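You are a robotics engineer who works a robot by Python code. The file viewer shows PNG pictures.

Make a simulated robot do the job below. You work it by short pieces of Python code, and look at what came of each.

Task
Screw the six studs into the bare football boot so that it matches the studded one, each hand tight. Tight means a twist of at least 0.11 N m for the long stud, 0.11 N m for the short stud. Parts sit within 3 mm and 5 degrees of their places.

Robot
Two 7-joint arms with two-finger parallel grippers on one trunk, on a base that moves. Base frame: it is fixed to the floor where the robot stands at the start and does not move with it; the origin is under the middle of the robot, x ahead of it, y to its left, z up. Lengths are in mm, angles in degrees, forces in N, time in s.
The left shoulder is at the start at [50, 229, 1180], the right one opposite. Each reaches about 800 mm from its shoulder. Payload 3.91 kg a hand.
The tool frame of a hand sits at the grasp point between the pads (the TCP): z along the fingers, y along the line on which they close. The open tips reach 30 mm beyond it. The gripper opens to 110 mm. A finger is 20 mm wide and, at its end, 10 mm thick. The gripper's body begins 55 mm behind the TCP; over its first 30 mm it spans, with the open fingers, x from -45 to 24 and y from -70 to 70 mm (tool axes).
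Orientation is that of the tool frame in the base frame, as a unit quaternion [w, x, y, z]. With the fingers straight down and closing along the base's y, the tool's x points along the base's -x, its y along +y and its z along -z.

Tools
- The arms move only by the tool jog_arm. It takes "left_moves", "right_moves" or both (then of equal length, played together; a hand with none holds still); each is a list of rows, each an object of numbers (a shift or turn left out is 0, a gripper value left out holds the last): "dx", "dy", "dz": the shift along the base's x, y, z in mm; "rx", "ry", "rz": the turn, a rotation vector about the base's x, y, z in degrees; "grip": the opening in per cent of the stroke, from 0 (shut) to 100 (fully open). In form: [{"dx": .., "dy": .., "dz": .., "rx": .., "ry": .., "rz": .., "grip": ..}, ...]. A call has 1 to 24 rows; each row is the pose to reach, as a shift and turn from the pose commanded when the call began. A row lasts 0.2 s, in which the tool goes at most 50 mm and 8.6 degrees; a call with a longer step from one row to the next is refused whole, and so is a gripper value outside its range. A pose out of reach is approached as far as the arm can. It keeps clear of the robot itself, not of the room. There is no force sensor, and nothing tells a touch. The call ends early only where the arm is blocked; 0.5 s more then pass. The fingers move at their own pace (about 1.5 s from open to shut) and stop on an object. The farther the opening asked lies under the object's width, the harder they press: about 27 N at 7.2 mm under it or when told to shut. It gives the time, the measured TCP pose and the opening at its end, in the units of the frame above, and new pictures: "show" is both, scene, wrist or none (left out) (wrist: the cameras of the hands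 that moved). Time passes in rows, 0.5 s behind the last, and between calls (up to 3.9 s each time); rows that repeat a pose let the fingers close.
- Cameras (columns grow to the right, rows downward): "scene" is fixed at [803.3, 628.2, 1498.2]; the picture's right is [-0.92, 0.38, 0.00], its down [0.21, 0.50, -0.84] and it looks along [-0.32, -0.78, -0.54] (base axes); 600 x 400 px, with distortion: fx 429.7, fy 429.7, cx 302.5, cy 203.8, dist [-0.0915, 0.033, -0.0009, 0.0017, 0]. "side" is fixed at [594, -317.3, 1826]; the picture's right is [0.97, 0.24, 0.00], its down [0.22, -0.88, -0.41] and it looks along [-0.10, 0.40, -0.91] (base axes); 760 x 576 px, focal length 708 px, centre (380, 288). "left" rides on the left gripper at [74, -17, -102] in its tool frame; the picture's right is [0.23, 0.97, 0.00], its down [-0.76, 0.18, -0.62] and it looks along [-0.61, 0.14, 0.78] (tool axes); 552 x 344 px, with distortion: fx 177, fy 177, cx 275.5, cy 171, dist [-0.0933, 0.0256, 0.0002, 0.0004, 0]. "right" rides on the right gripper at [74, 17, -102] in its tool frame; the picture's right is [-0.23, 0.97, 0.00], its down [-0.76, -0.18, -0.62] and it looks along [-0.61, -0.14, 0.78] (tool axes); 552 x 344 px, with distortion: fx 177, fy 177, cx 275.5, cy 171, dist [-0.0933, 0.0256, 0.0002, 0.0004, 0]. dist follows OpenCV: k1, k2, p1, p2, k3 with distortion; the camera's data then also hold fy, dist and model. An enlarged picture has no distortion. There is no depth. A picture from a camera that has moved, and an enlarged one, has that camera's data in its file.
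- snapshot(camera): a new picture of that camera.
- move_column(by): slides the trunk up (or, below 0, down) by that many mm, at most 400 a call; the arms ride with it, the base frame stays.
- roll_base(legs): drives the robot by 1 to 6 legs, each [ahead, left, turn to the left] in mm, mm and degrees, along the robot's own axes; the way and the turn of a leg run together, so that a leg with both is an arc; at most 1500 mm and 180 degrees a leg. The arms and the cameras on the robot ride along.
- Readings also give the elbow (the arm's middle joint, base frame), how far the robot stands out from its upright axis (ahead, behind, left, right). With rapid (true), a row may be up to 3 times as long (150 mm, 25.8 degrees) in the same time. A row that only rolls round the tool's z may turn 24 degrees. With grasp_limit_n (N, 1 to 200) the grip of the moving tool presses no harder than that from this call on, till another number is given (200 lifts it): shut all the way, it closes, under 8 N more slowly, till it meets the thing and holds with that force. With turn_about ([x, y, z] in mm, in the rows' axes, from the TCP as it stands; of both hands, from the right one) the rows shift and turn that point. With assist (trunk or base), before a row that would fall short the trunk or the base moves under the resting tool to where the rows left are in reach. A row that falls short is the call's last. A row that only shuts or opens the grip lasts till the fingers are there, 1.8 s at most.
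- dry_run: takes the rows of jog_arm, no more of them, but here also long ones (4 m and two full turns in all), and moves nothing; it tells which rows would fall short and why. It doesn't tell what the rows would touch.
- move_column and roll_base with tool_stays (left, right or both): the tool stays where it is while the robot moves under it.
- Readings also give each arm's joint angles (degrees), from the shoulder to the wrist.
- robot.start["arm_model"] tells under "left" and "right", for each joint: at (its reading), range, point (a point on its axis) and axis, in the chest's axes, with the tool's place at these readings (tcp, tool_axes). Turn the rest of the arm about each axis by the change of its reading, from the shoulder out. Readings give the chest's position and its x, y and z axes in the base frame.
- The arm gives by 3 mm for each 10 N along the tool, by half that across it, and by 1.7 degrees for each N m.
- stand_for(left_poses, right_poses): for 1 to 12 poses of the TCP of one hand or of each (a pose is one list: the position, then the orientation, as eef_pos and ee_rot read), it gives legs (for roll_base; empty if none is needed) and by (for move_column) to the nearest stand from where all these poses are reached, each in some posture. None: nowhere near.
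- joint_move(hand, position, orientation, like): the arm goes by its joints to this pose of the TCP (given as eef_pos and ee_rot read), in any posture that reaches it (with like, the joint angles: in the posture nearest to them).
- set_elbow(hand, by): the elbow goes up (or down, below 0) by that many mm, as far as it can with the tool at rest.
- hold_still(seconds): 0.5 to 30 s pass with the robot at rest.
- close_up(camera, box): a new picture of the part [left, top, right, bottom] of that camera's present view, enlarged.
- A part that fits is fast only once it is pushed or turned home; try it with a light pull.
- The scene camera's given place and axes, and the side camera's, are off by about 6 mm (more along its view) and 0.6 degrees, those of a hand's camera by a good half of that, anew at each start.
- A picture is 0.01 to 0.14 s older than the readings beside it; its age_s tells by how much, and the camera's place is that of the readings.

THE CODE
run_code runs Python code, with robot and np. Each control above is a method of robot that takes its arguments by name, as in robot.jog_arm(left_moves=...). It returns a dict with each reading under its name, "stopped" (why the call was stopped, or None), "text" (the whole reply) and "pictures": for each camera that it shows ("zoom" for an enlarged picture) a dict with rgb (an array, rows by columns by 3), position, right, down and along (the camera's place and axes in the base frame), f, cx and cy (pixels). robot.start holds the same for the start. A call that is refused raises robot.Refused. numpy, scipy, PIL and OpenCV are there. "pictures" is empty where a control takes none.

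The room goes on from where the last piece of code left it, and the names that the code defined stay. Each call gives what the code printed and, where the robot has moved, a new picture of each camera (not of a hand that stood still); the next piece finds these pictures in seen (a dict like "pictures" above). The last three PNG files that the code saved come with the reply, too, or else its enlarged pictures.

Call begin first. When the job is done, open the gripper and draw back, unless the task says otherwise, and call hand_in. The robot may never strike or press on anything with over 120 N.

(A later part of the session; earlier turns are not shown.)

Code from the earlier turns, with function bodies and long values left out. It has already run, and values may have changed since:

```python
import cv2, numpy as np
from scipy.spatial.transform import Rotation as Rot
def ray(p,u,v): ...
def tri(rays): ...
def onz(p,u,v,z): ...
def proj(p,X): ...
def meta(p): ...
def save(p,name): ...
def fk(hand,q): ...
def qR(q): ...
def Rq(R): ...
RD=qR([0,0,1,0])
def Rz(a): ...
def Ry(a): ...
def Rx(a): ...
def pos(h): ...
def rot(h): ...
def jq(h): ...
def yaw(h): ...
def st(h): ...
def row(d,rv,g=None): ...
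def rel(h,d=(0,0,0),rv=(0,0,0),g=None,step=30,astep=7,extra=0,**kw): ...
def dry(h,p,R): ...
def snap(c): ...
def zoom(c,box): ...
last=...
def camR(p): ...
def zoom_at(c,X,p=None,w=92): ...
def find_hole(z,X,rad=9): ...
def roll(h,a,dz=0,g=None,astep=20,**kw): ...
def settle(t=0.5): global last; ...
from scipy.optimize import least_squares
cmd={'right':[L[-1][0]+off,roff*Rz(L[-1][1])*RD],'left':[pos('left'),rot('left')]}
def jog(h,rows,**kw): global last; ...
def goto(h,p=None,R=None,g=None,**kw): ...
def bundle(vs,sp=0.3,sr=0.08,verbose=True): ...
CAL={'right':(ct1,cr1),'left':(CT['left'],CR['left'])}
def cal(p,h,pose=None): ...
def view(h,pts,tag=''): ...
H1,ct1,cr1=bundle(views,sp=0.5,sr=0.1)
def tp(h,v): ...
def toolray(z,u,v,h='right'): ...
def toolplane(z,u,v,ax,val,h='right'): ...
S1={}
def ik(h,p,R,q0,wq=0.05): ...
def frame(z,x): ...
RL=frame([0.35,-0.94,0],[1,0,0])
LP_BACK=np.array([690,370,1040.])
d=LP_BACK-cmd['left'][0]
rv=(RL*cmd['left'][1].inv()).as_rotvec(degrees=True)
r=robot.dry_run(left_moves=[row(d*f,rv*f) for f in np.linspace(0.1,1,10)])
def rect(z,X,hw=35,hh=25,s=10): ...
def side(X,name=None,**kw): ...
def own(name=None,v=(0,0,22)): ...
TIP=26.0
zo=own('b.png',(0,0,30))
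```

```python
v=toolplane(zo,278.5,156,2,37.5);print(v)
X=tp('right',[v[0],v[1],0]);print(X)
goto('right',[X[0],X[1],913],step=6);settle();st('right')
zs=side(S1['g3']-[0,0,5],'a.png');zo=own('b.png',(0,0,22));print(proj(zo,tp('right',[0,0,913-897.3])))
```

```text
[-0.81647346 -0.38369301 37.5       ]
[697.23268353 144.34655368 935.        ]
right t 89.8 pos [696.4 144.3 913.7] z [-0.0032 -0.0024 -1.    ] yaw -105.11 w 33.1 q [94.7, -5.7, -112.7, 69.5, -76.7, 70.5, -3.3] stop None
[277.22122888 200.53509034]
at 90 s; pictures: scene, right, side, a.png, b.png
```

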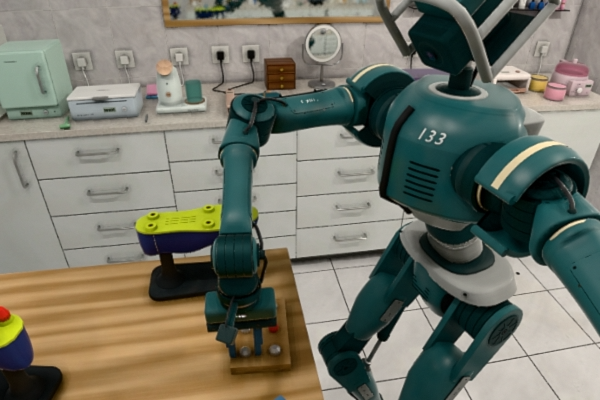

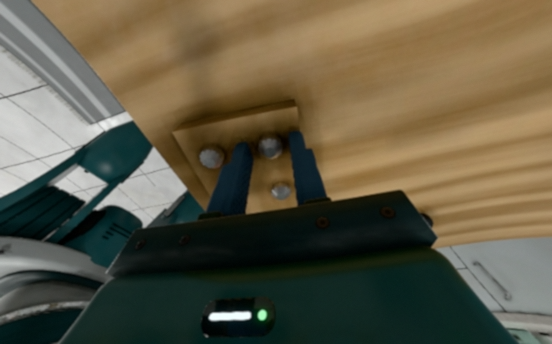

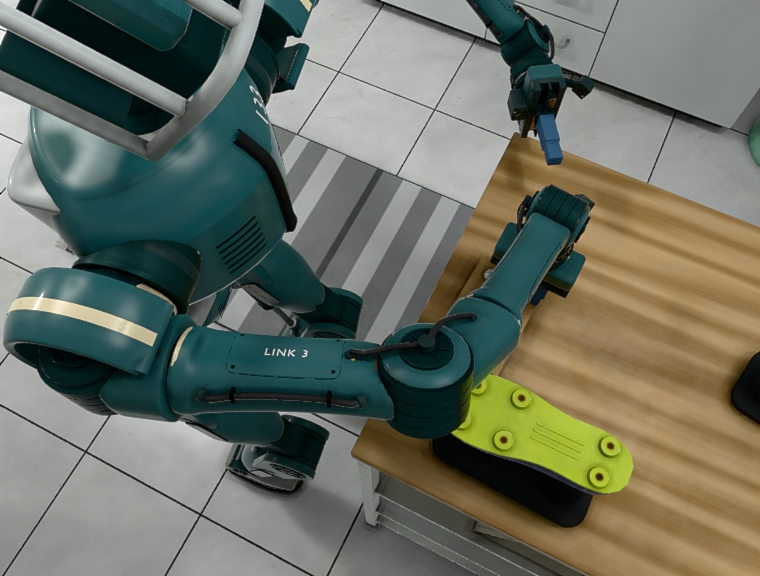

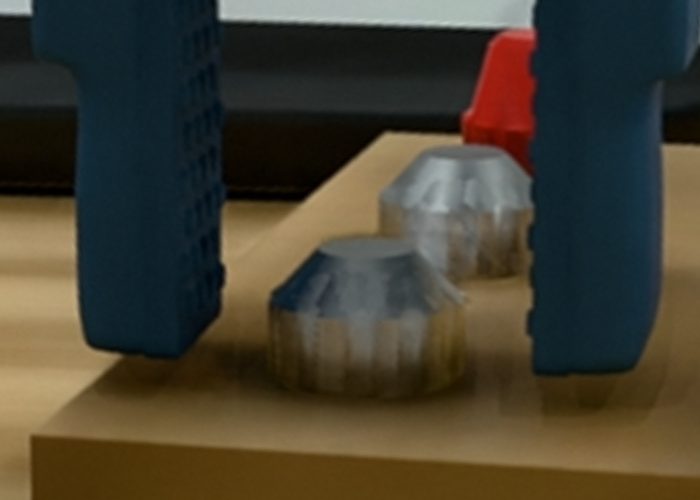

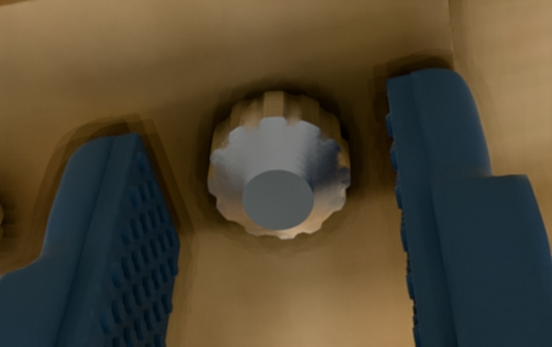

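```python
rel('right',[0,0,-1.5])
jog('right',[row([0,0,0],[0,0,0],0)],grasp_limit_n=15);settle();st('right')
zo1=own('b.png')
rel('right',[0,0,4],step=1);settle();st('right')
zs=side(S1['g3'],'a.png');zo2=own('c.png')
```

```text
right t 91.8 pos [698.8 144.3 912.1] z [-0.0032 -0.0024 -1.    ] yaw -105.11 w 18.3 q [94.5, -5.7, -112.8, 69.4, -76.8, 70.3, -3.3] stop None
right t 93.4 pos [696.4 144.2 915.2] z [-0.002 -0.004 -1.   ] yaw -105.11 w 18.3 q [95.0, -5.6, -112.5, 69.8, -76.7, 70.6, -3.0] stop None
at 93 s; pictures: scene, right, side, b.png, a.png, c.png
```

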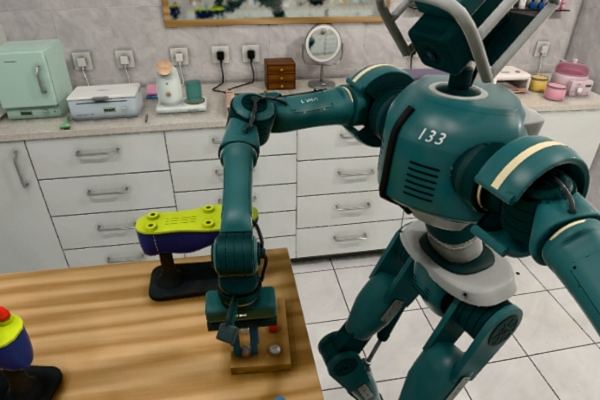

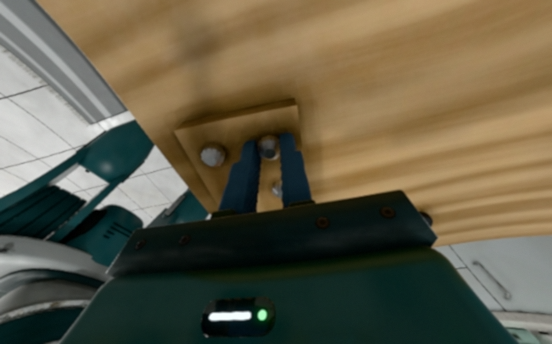

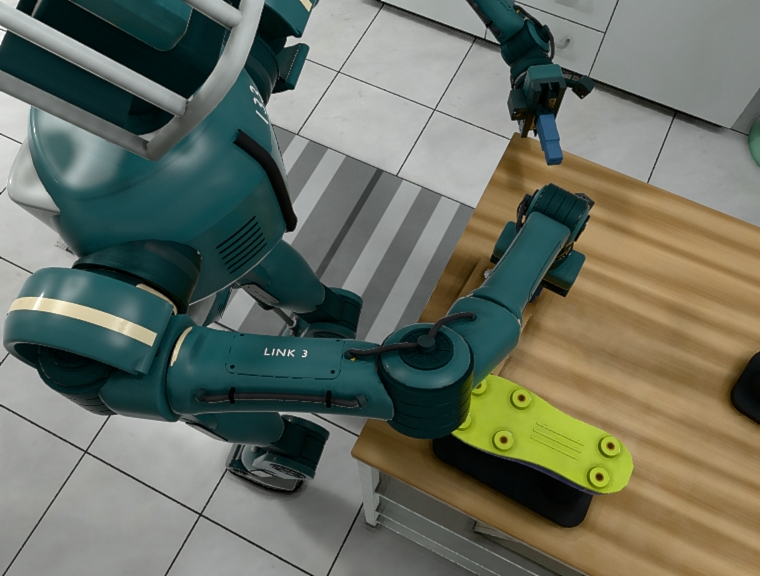

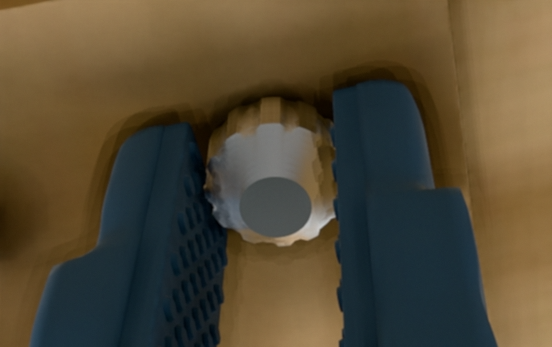

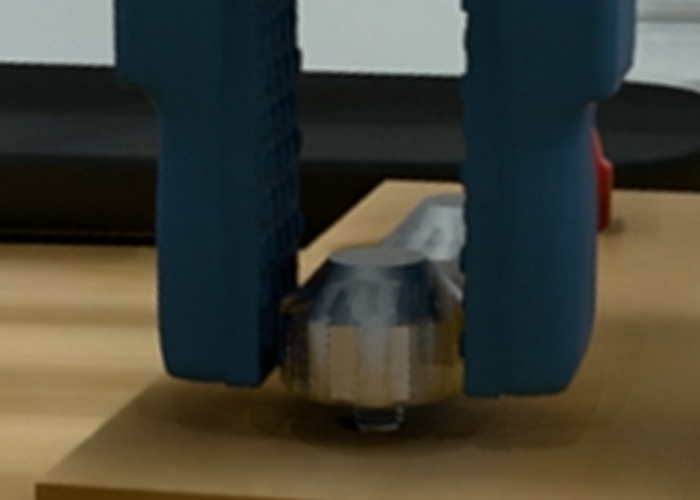

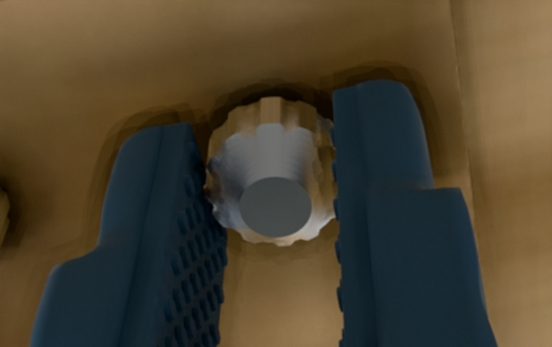

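```python
rel('right',[0,0,12],step=3)
goto('right',[697,144,990],step=15);settle();st('right')
Xs=tp('right',[0,0,27.5])
za=side(Xs,hw=25,hh=20,s=12);zo2=own()
roll('right',-170);settle()
zb=side(Xs,hw=25,hh=20,s=12)
roll('right',90);settle();st('right')
zc=side(Xs,hw=25,hh=20,s=12);zo3=own('c.png')
save(np.hstack([za['rgb'],zb['rgb']]),'a.png');save(zc,'b.png')
print(toolplane(zo2,275.5,206.5,2,14.3))
```

```text
right t 96.4 pos [696.8 144.3 990.4] z [-0.0032 -0.0024 -1.    ] yaw -105.11 w 18.3 q [102.1, -3.7, -107.2, 71.9, -72.4, 77.4, -3.4] stop None
right t 101.1 pos [698.  143.2 989.9] z [-0.0021 -0.0019 -1.    ] yaw 174.84 w 18.3 q [107.3, -5.4, -114.0, 72.0, -64.5, 72.6, 74.6] stop None
[ 0.02064054 -0.20244531 14.3       ]
at 101 s; pictures: scene, right, side, c.png, a.png, b.png
```

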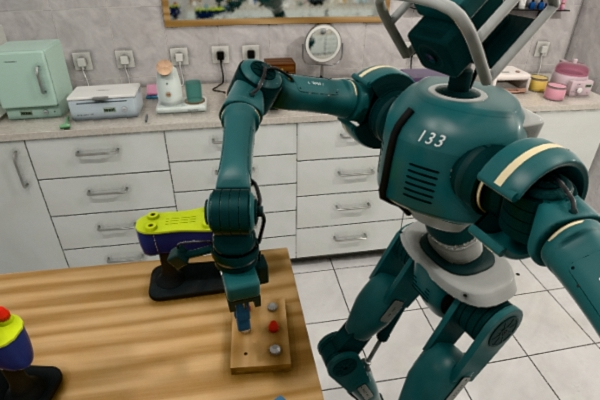

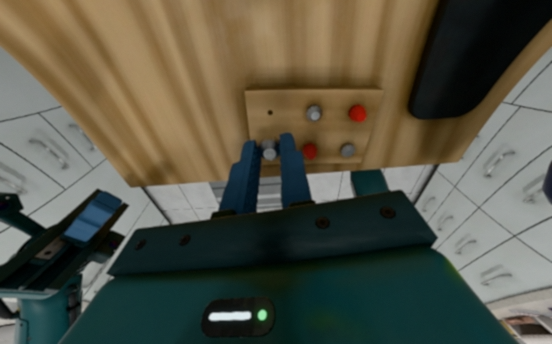

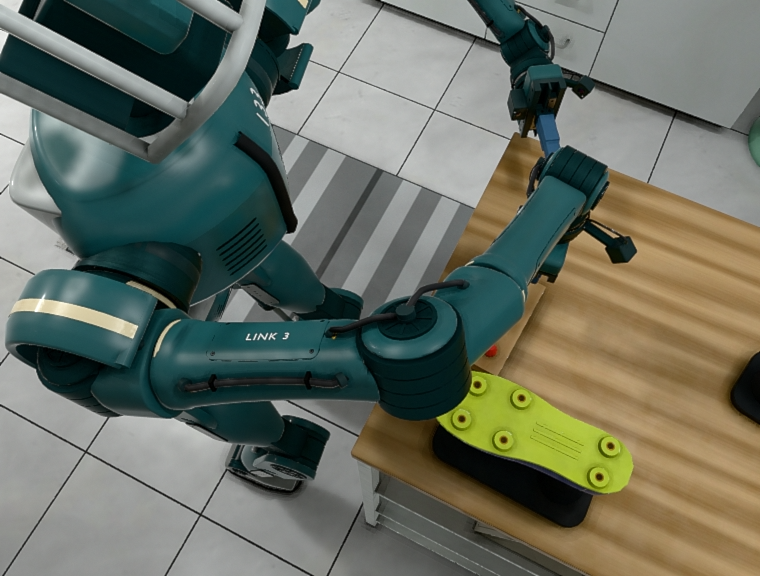

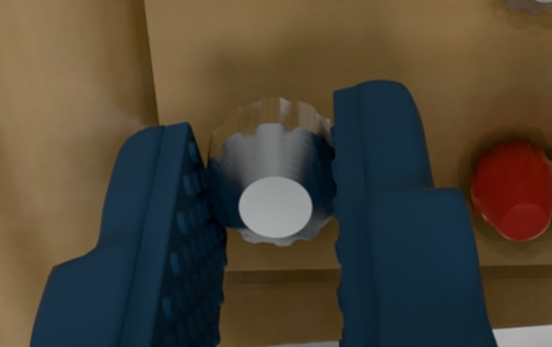

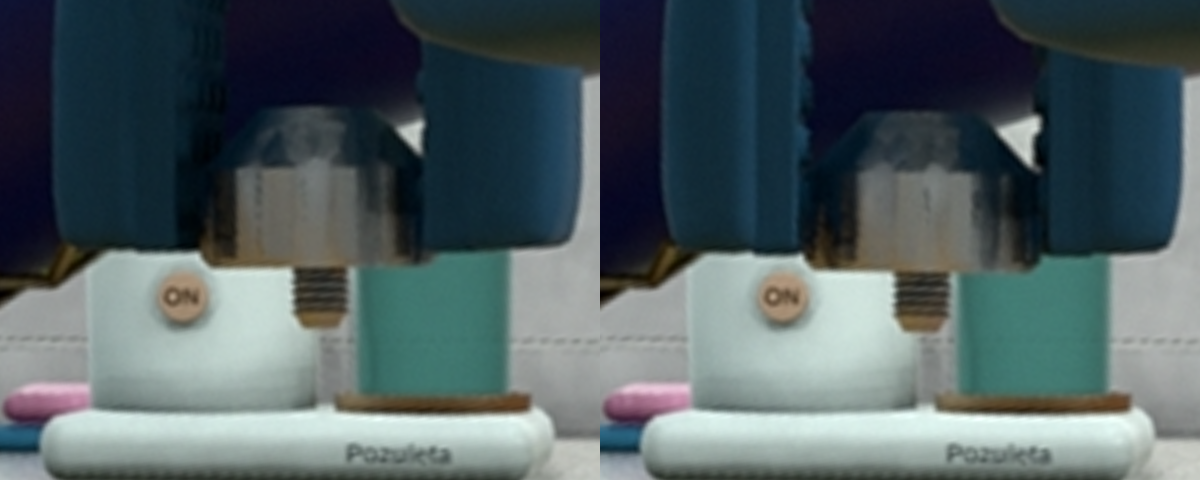

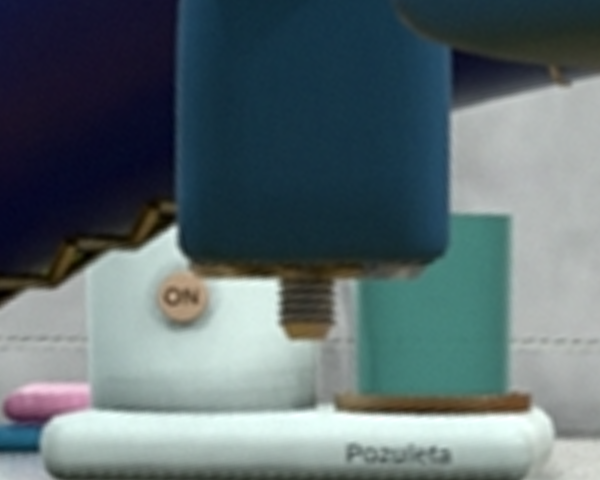

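```python
def cyaw(h='right'):
    # unwrapped commanded yaw of the right hand, from joint 7
    M=(cmd[h][1]*RD.inv()).as_matrix();a=np.degrees(np.arctan2(M[1,0]-M[0,1],M[0,0]+M[1,1]))
    g=-jq(h)[6]-120
    return a+360*np.round((g-a)/360)
def locate(skip=(),verbose=True,pts=None):
    V=view('right',{k:v for k,v in (pts or H1).items() if k not in skip},'loc');ct,cr=CAL['right']
    if len(V['obs'])<1: print('no holes seen');return None
    def res(e):
        p=V['cmd'][0]+e[:3];R=(Rot.from_rotvec(e[3:],degrees=True)*V['cmd'][1]).as_matrix();r=[]
        for k,o in V['obs'].items():
            c=cr.T@(R.T@(H1[k]-p)-ct);r.append((c[:2]/c[2]-o[:2])*c[2]/0.06)
        return np.concatenate(r+[e[:3]/1.0,e[3:5]/0.06,e[5:]/0.3])
    s=least_squares(res,np.zeros(6));e=s.x
    if verbose: print('holes',list(V['obs']),'err',e.round(2),'res %.2f'%np.abs(s.fun[:-6]*0.06).max())
    return V['cmd'][0]+e[:3],Rot.from_rotvec(e[3:],degrees=True)*V['cmd'][1],e
def left_watch(k): goto('left',H1[k]+[-50,150,28],RL)
K='toeR'
goto('right',[697,144,1105],step=25)
roll('right',35-cyaw());st('right')
goto('right',[H1[K][0],H1[K][1],1105],Rz(35)*RD)
goto('left',[620,340,1064],RL);left_watch(K);st('left')
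goto('right',[H1[K][0],H1[K][1],1073],step=8);settle();st('right')
L=locate(skip=[K])
zs=side(H1[K],'a.png',hw=30,hh=20,s=12);zo=own('b.png')
```

```text
right t 105.2 pos [ 695.6  144.5 1106.4] z [ 1.9e-03  6.0e-04 -1.0e+00] yaw 34.91 w 18.0 q [104.2, -3.0, -87.7, 67.6, -77.6, 96.7, -143.5] stop None
left t 111.5 pos [ 588.2   49.2 1063.9] z [ 0.3495 -0.9369  0.0067] yaw -159.39 w 0.0 q [75.4, 51.3, -102.3, 135.0, 127.2, 20.1, -149.1] stop None
right t 113.2 pos [ 640.9 -100.3 1074. ] z [ 0.0025 -0.0013 -1.    ] yaw 35.17 w 18.0 q [101.9, 44.4, -88.3, 112.5, -78.3, 96.0, -146.5] stop None
no holes seen
at 113 s; pictures: scene, right, left, side, a.png, b.png
```

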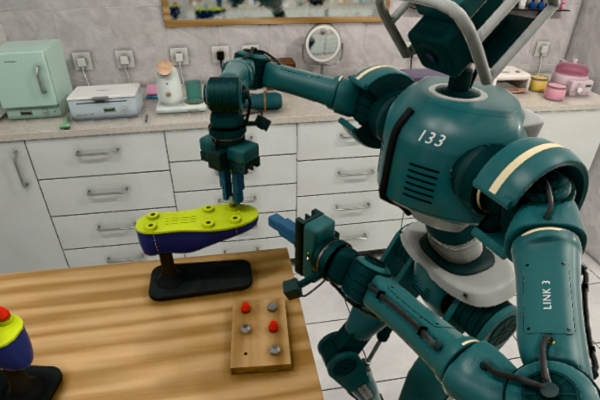

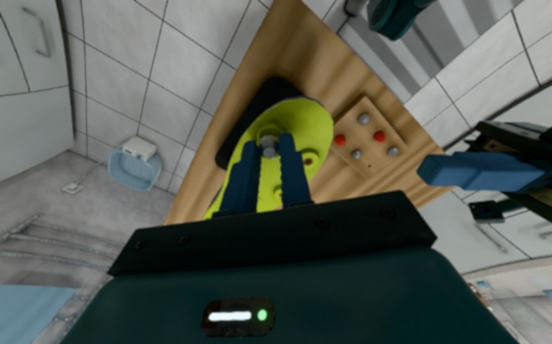

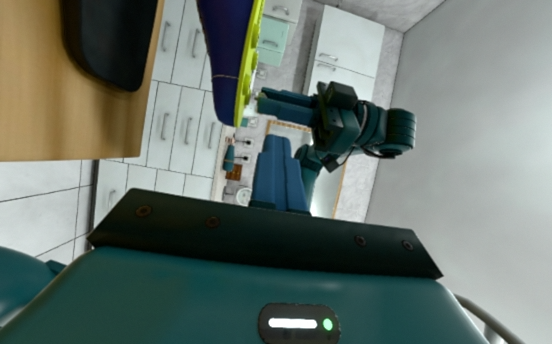

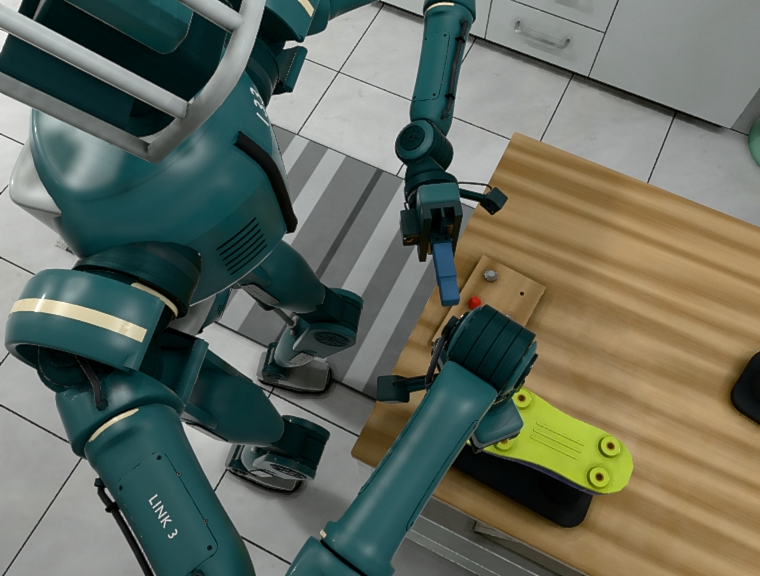

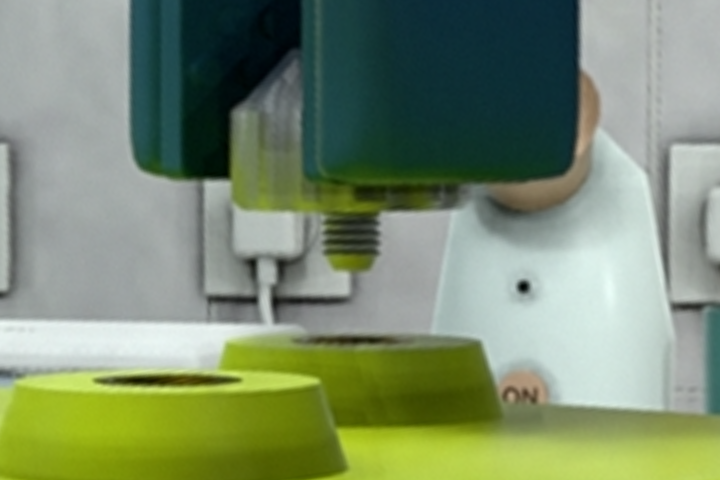

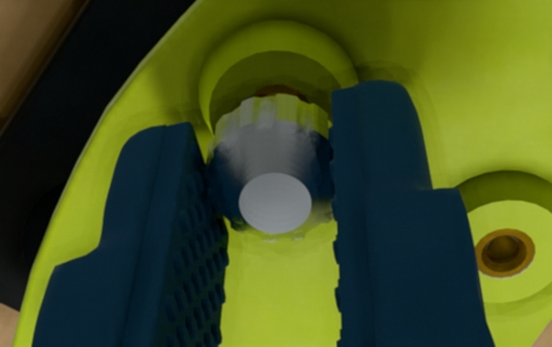

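```python
def circ(z,C,r,n=72): return np.array([proj(z,np.array(C)+[r*np.cos(a),r*np.sin(a),0]) for a in np.linspace(0,2*np.pi,n)])
def overlay(z,circs,name,s=2):
    im=cv2.resize(z['rgb'],None,fx=s,fy=s,interpolation=cv2.INTER_CUBIC)
    for C,r,col in circs:
        for u,v in circ(z,C,r,36): cv2.circle(im,(int(round((u+.5)*s-.5)),int(round((v+.5)*s-.5))),1,col,-1)
    save(im,name)
print(proj(zo,H1['toeL']),onz(zo,505,253,H1['toeL'][2])-H1['toeL'])
overlay(zo,[(H1[k],r,(255,0,255)) for k in H1 for r in(5,10.5)]+[(tp('right',[0,0,15.1]),4.3,(255,0,0)),(tp('right',[0,0,28.2]),9.75,(255,0,0))],'a.png')
```

```text
[505.28314985 258.91267063] [-1.04193514 -0.62732216  0.        ]
at 113 s; pictures: a.png
```

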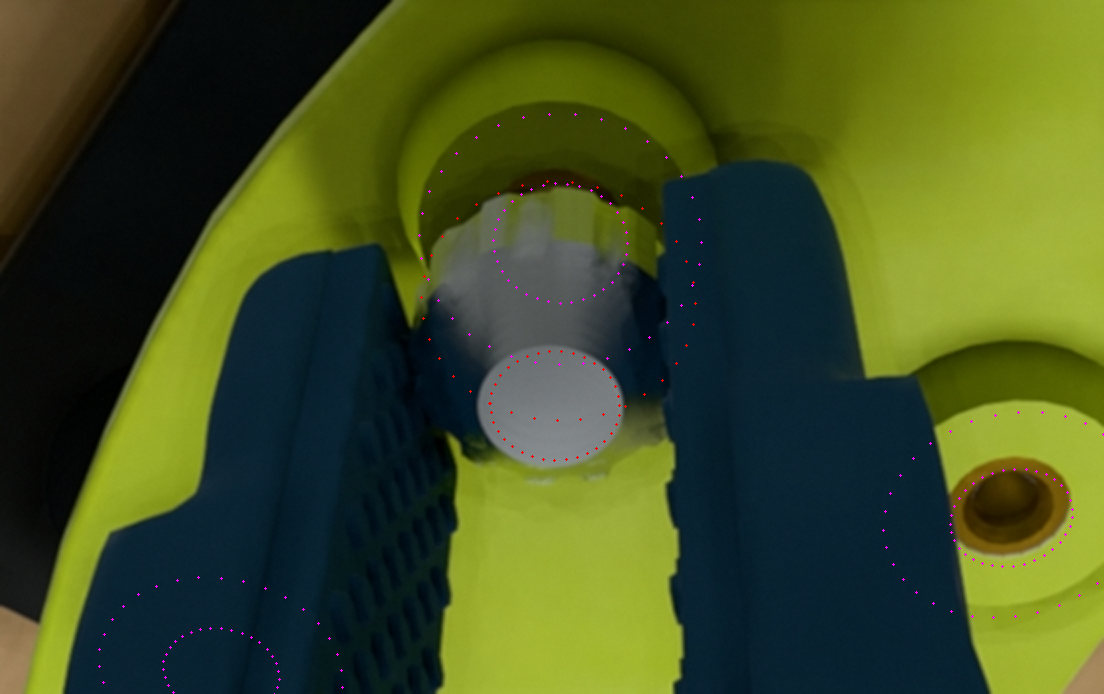

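```python
XK=H1[K].copy()
def sv(hw=20,hh=16,s=12): return side(XK,hw=hw,hh=hh,s=s)['rgb']
def mont(ims,name,n=3):
    ims=list(ims)
    while len(ims)%n and len(ims)>n: ims.append(np.zeros_like(ims[0]))
    save(np.vstack([np.hstack(ims[i:i+n]) for i in range(0,len(ims),n)]),name)
ims=[];ow=[]
for dz in(-4,-2,-1,-1):
    rel('right',[0,0,dz],step=1);st('right');ims.append(sv());ow.append(own()['rgb'][40:290,150:400])
mont(ims,'a.png',2);mont(ow,'b.png',4);print(cmd['right'][0])
```

```text
right t 114.3 pos [ 640.2  -99.5 1070.1] z [ 0.0025 -0.0013 -1.    ] yaw 35.17 w 18.0 q [101.5, 44.4, -88.5, 112.7, -78.8, 95.6, -146.4] stop None
right t 114.9 pos [ 639.3  -99.9 1068.6] z [ 0.  0. -1.] yaw 35.17 w 18.0 q [101.2, 44.7, -88.6, 112.9, -79.0, 95.4, -146.5] stop None
right t 115.4 pos [ 640.2  -99.8 1066.9] z [ 0.  0. -1.] yaw 35.17 w 18.0 q [101.1, 44.6, -88.7, 113.0, -79.2, 95.3, -146.4] stop None
right t 115.7 pos [ 640.2  -99.7 1066.9] z [ 0.0025 -0.0013 -1.    ] yaw 35.17 w 18.0 q [101.1, 44.6, -88.7, 113.0, -79.2, 95.3, -146.4] stop None
[ 639.8832898  -100.20629813 1065.        ]
at 116 s; pictures: scene, right, side, a.png, b.png
```

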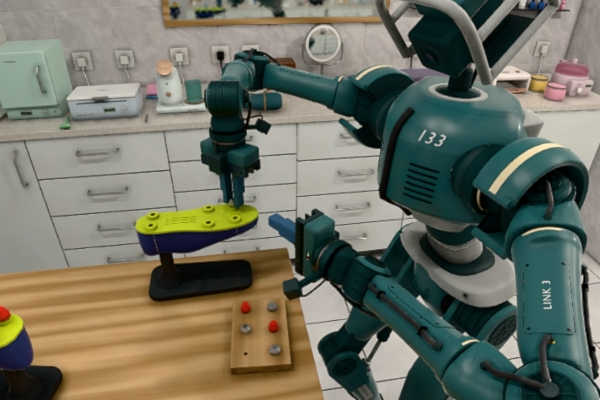

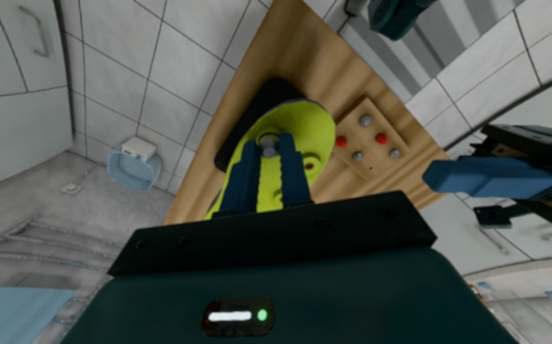

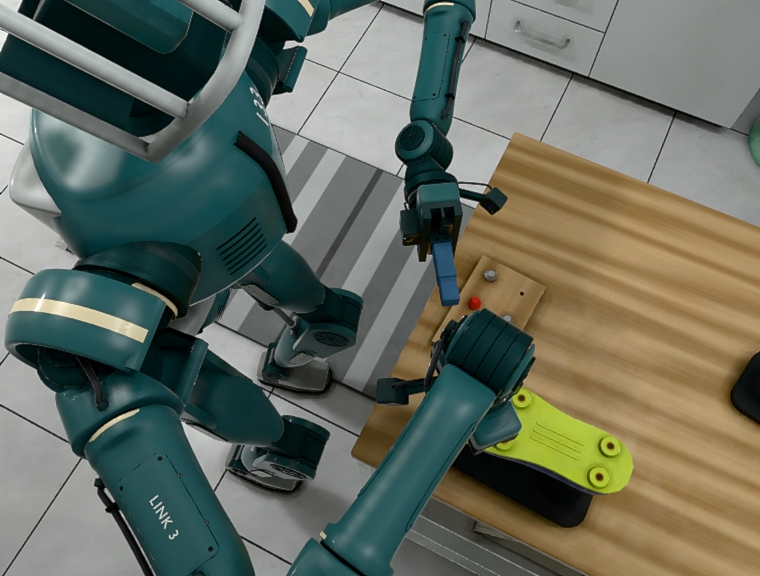

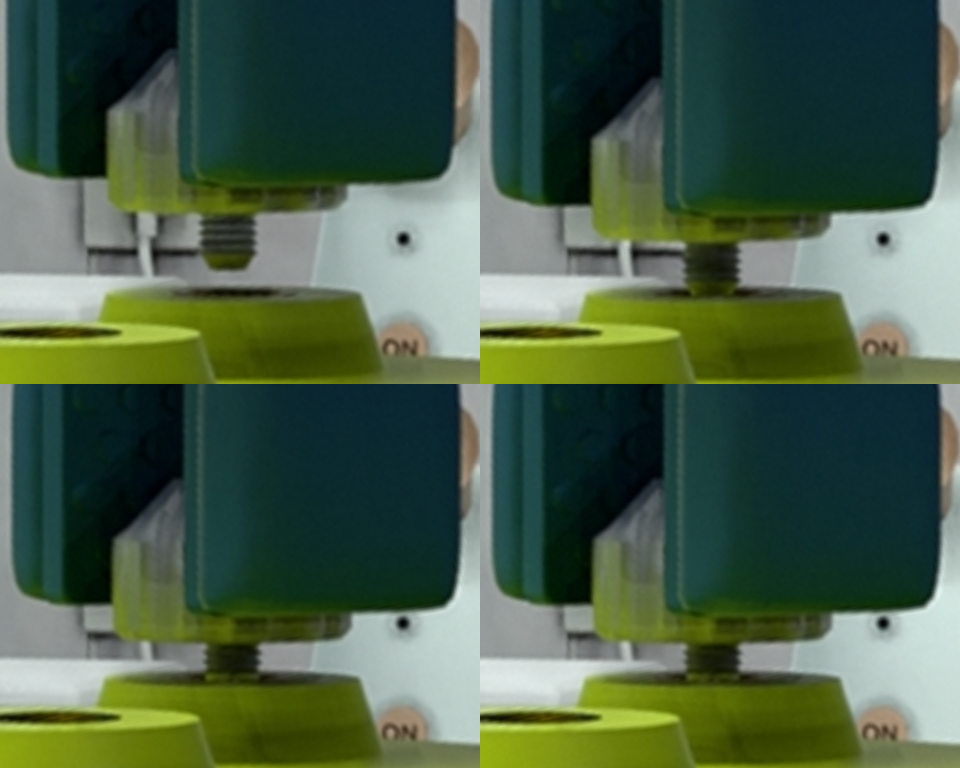

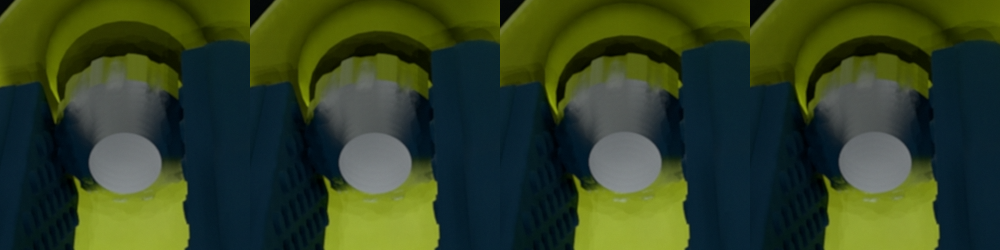

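```python
ims=[];ow=[]
for i in range(3):
    roll('right',-102,dz=-0.23,astep=12);st('right');ims.append(sv());ow.append(own()['rgb'][40:290,150:400])
mont(ims,'a.png',3);mont(ow,'b.png',4);print(cmd['right'][0])
```

```text
right t 117.9 pos [ 639.2 -101.  1066.2] z [-0.0022 -0.0033 -1.    ] yaw -66.74 w 18.0 q [105.6, 44.5, -94.1, 112.9, -77.1, 92.3, -45.4] stop None
right t 120.0 pos [ 638.1 -100.2 1066.8] z [-0.0056 -0.0046 -1.    ] yaw -168.64 w 18.0 q [112.1, 43.8, -101.8, 112.8, -73.7, 87.8, 55.4] stop None
right t 122.1 pos [ 638.4  -99.7 1066.5] z [ 0.0014  0.0014 -1.    ] yaw 89.03 w 18.0 q [118.5, 42.7, -109.7, 113.2, -70.9, 82.4, 156.3] stop None
[ 639.8832898  -100.20629813 1064.31      ]
at 122 s; pictures: scene, right, side, a.png, b.png
```

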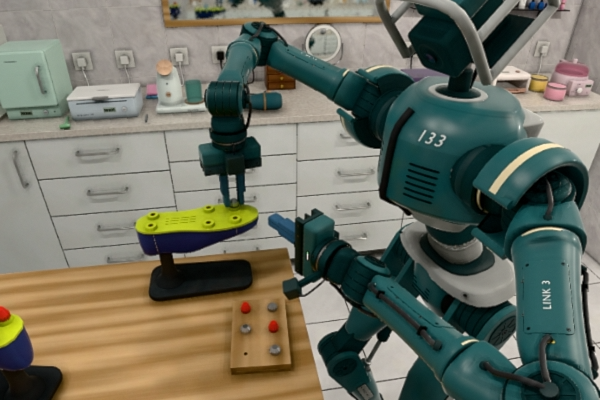

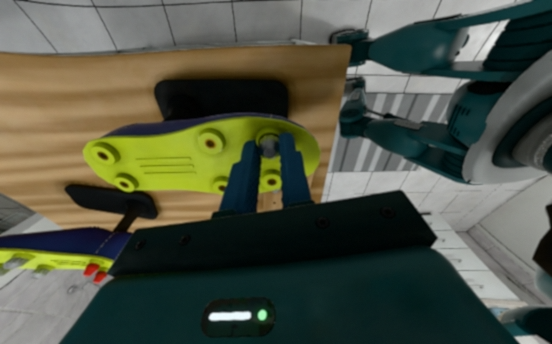

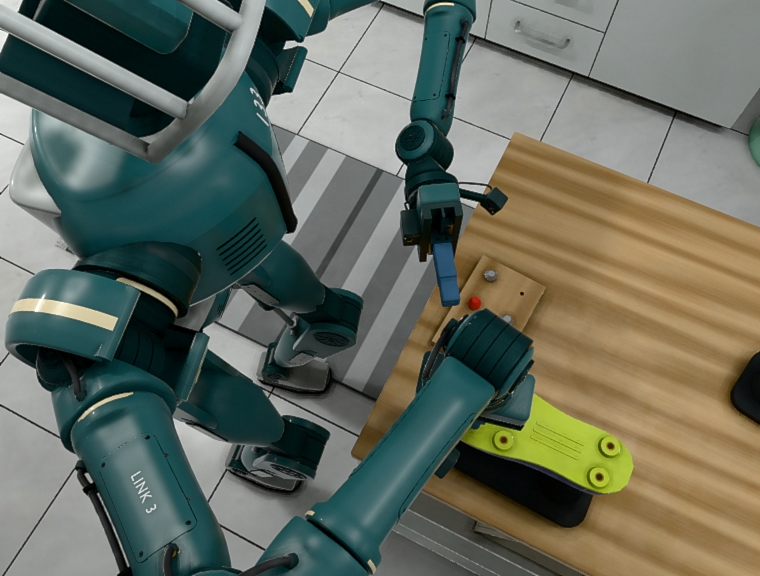

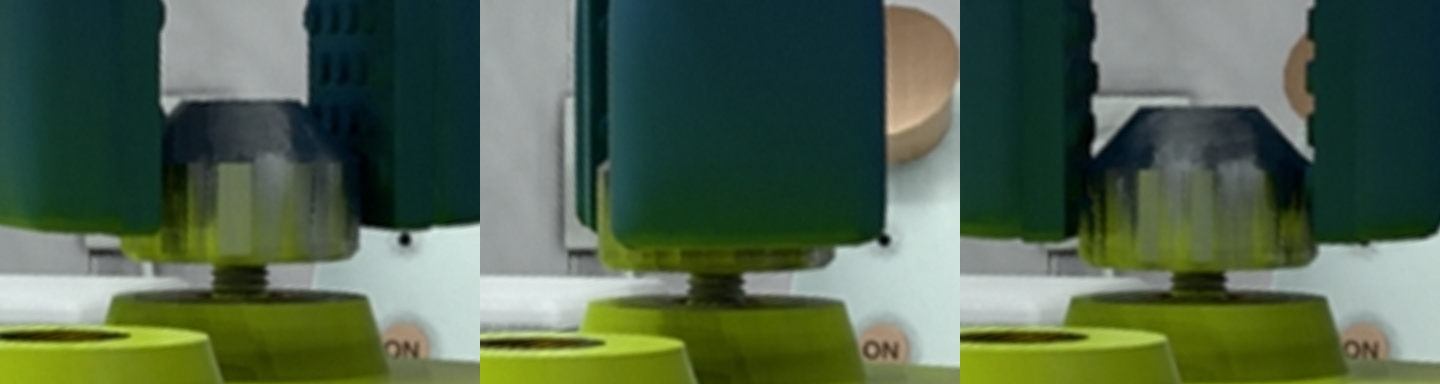

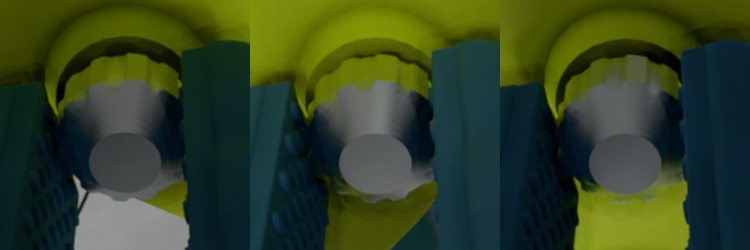

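```python
ims=[sv()]
rel('right',[0,0,2.2],step=1);settle();st('right');ims.append(sv())
rel('right',[0,0,-1.4],step=1);settle();st('right');ims.append(sv())
mont(ims,'a.png',3)
```

```text
right t 123.3 pos [ 638.4  -99.8 1066.6] z [ 0.0029  0.0028 -1.    ] yaw 88.95 w 18.0 q [118.5, 42.8, -109.7, 113.2, -70.8, 82.3, 156.3] stop None
right t 124.3 pos [ 638.5  -99.8 1066.6] z [ 0.      0.0028 -1.    ] yaw 88.95 w 18.0 q [118.5, 42.7, -109.7, 113.1, -70.8, 82.4, 156.3] stop None
at 124 s; pictures: scene, side, a.png
```

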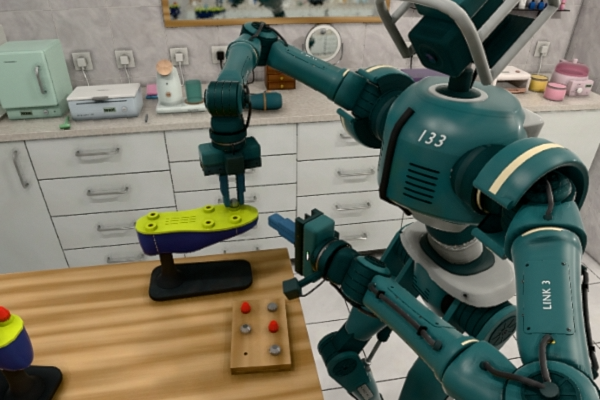

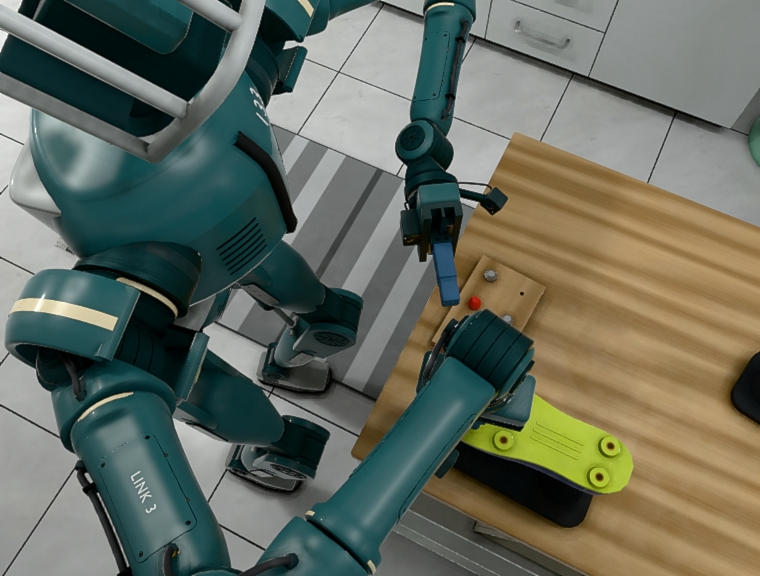

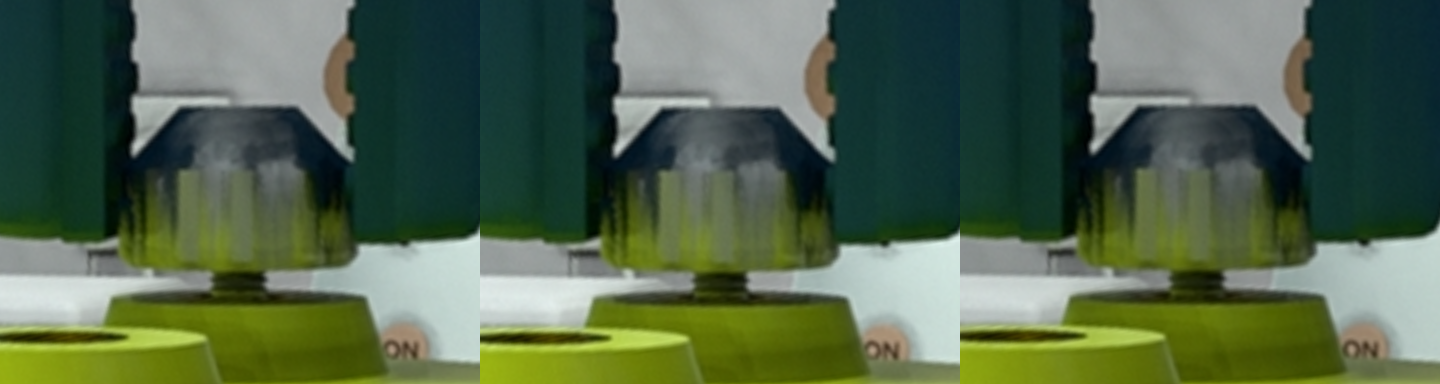

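```python
def grip(g,lim=None,wait=0):
    kw={} if lim is None else dict(grasp_limit_n=lim)
    jog('right',[row([0,0,0],[0,0,0],g)],**kw)
    if wait: settle(wait)
def ownc(): return own()['rgb'][40:290,150:400]
grip(25);st('right');ims=[sv()];ow=[ownc()]
roll('right',150);ims.append(sv());ow.append(ownc())
roll('right',42-cyaw());st('right');ims.append(sv());ow.append(ownc())
mont(ims,'a.png',3);mont(ow,'b.png',4);print(cmd['right'][0])
```

```text
right t 124.8 pos [ 640.  -100.7 1065.8] z [ 0.      0.0028 -1.    ] yaw 88.95 w 27.1 q [118.4, 42.7, -109.7, 112.9, -70.8, 82.4, 156.2] stop None
right t 129.3 pos [ 640.2  -99.8 1066.2] z [-0.0014  0.0037 -1.    ] yaw 42.31 w 27.1 q [100.8, 44.7, -88.3, 113.0, -79.2, 95.3, -153.7] stop None
[ 639.8832898  -100.20629813 1065.11      ]
at 129 s; pictures: scene, right, side, a.png, b.png
```

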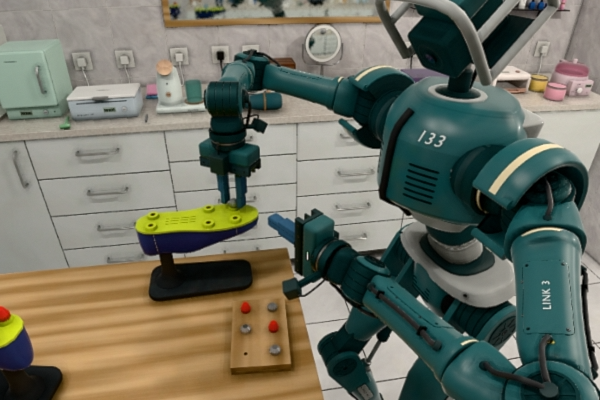

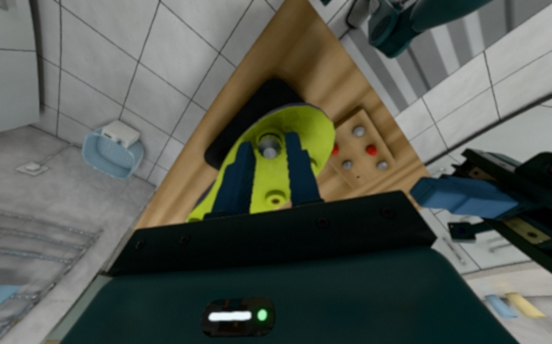

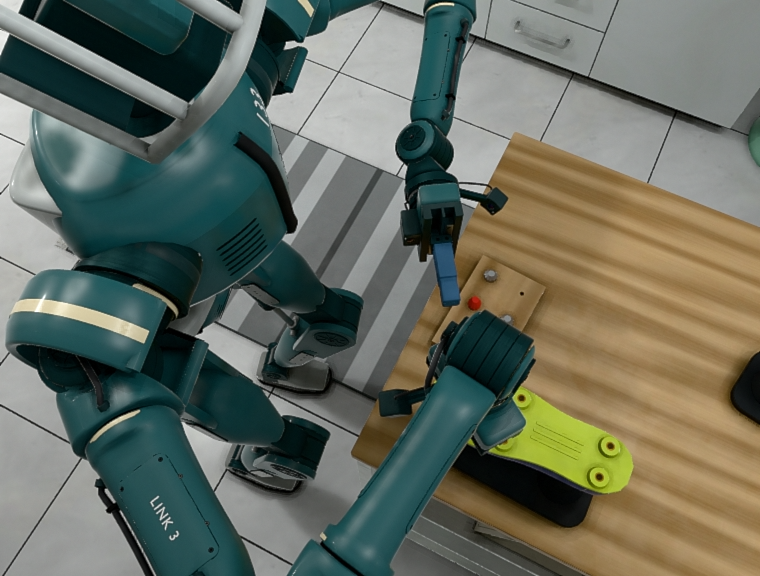

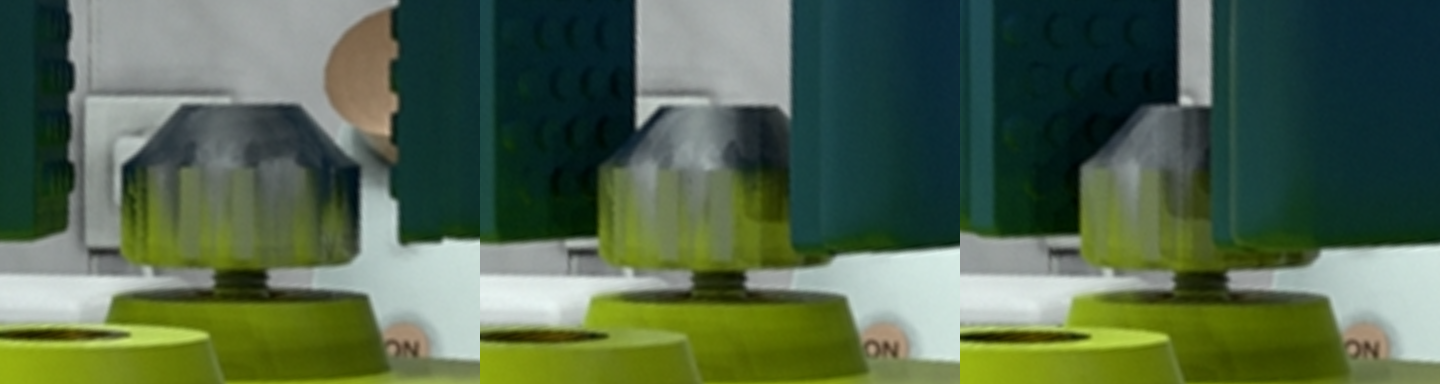

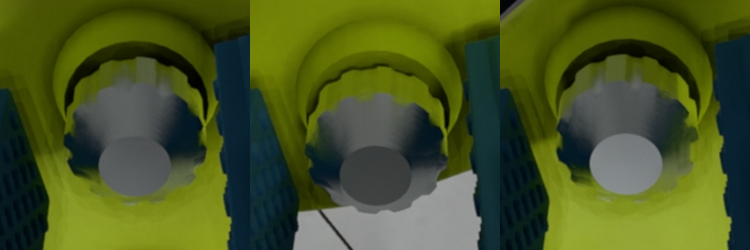

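```python
ims=[];ow=[]
rel('right',[0,0,-0.6])
for s in range(2):
    grip(0,15);ow.append(ownc())
    roll('right',-315,dz=-0.7,astep=15);st('right');ims.append(sv());ow.append(ownc())
    grip(25);ims.append(sv())
    roll('right',315)
st('right')
mont(ims,'a.png',2);mont(ow,'b.png',4);print(cmd['right'][0])
```

```text
right t 135.2 pos [ 639.7  -99.7 1064.4] z [ 0.0014  0.0014 -1.    ] yaw 87.16 w 18.5 q [118.7, 42.6, -110.4, 113.3, -70.9, 81.7, 158.1] stop None
right t 145.0 pos [ 638.2 -100.  1063.8] z [-0.0041  0.0044 -1.    ] yaw 86.92 w 18.2 q [118.0, 42.7, -110.0, 113.1, -71.1, 82.1, 158.3] stop None
right t 149.2 pos [ 639.1 -100.9 1063.2] z [-0.004   0.0049 -1.    ] yaw 42.45 w 27.2 q [100.0, 44.8, -88.0, 113.2, -79.7, 95.3, -153.7] stop None
[ 639.8832898  -100.20629813 1063.11      ]
at 149 s; pictures: scene, side, a.png, b.png
```

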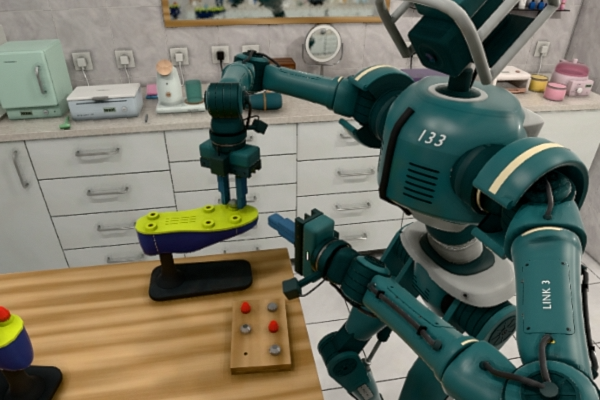

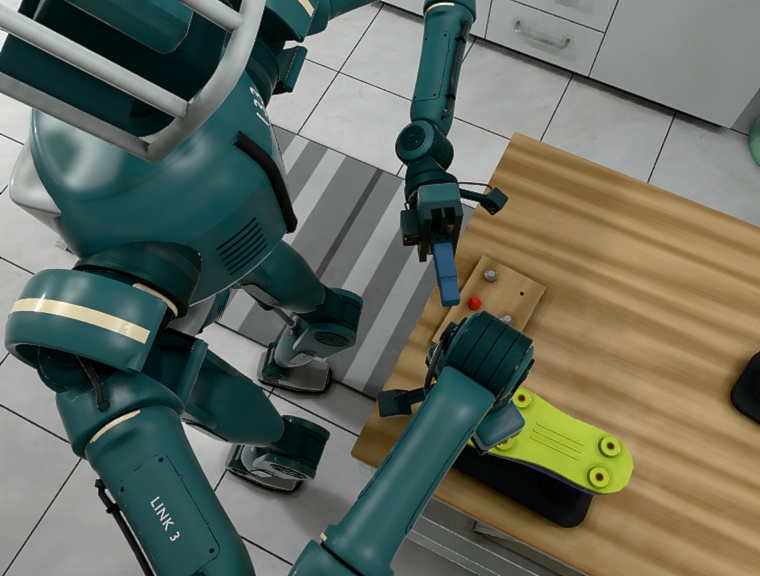

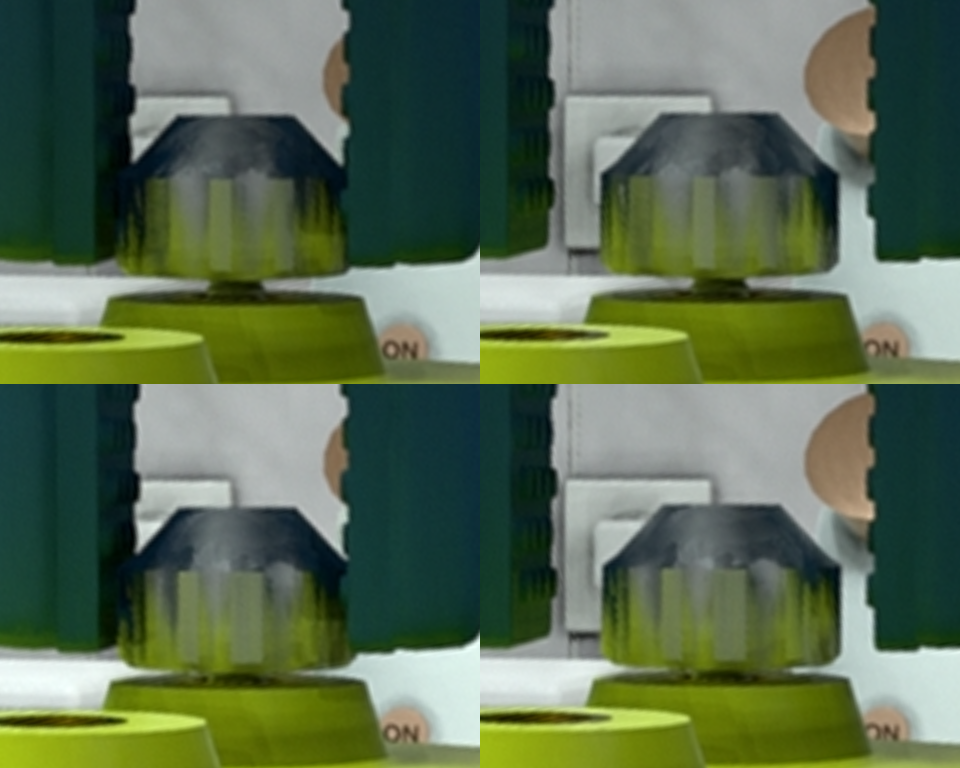

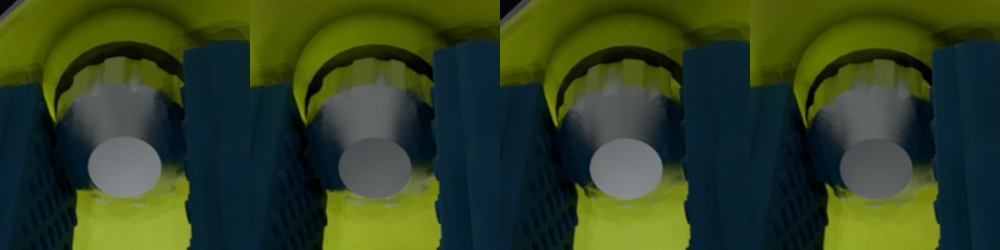

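```python
grip(0,15)
roll('right',-315,dz=-0.7,astep=15);st('right')
grip(25);ims=[sv()]
roll('right',315)
grip(0,15);ow=[ownc()]
for i in range(7):
    roll('right',-40,dz=-0.07,astep=8);print(i,last['right_gripper_width'],jq('right')[6],round(yaw('right'),2),round(cyaw(),2));ow.append(ownc())
    if i in(2,3,6): ims.append(sv())
mont(ims,'a.png',2);mont(ow,'b.png',4);print(cmd['right'][0])
```

```text
right t 154.7 pos [ 639.6 -100.6 1061.9] z [-0.0014 -0.0014 -1.    ] yaw 87.08 w 18.4 q [117.6, 42.6, -109.3, 113.0, -71.3, 82.7, 158.5] stop None
0 18.2 -113.4 1.95 2.0
1 18.1 -73.7 -37.92 -38.0
2 18.1 -33.8 -78.23 -78.0
3 18.1 5.8 -118.15 -118.0
4 18.5 45.2 -158.1 -158.0
5 18.0 84.6 162.17 -198.0
6 18.4 124.2 122.0 -238.0
[ 639.8832898  -100.20629813 1061.92      ]
at 170 s; pictures: scene, right, side, a.png, b.png
```

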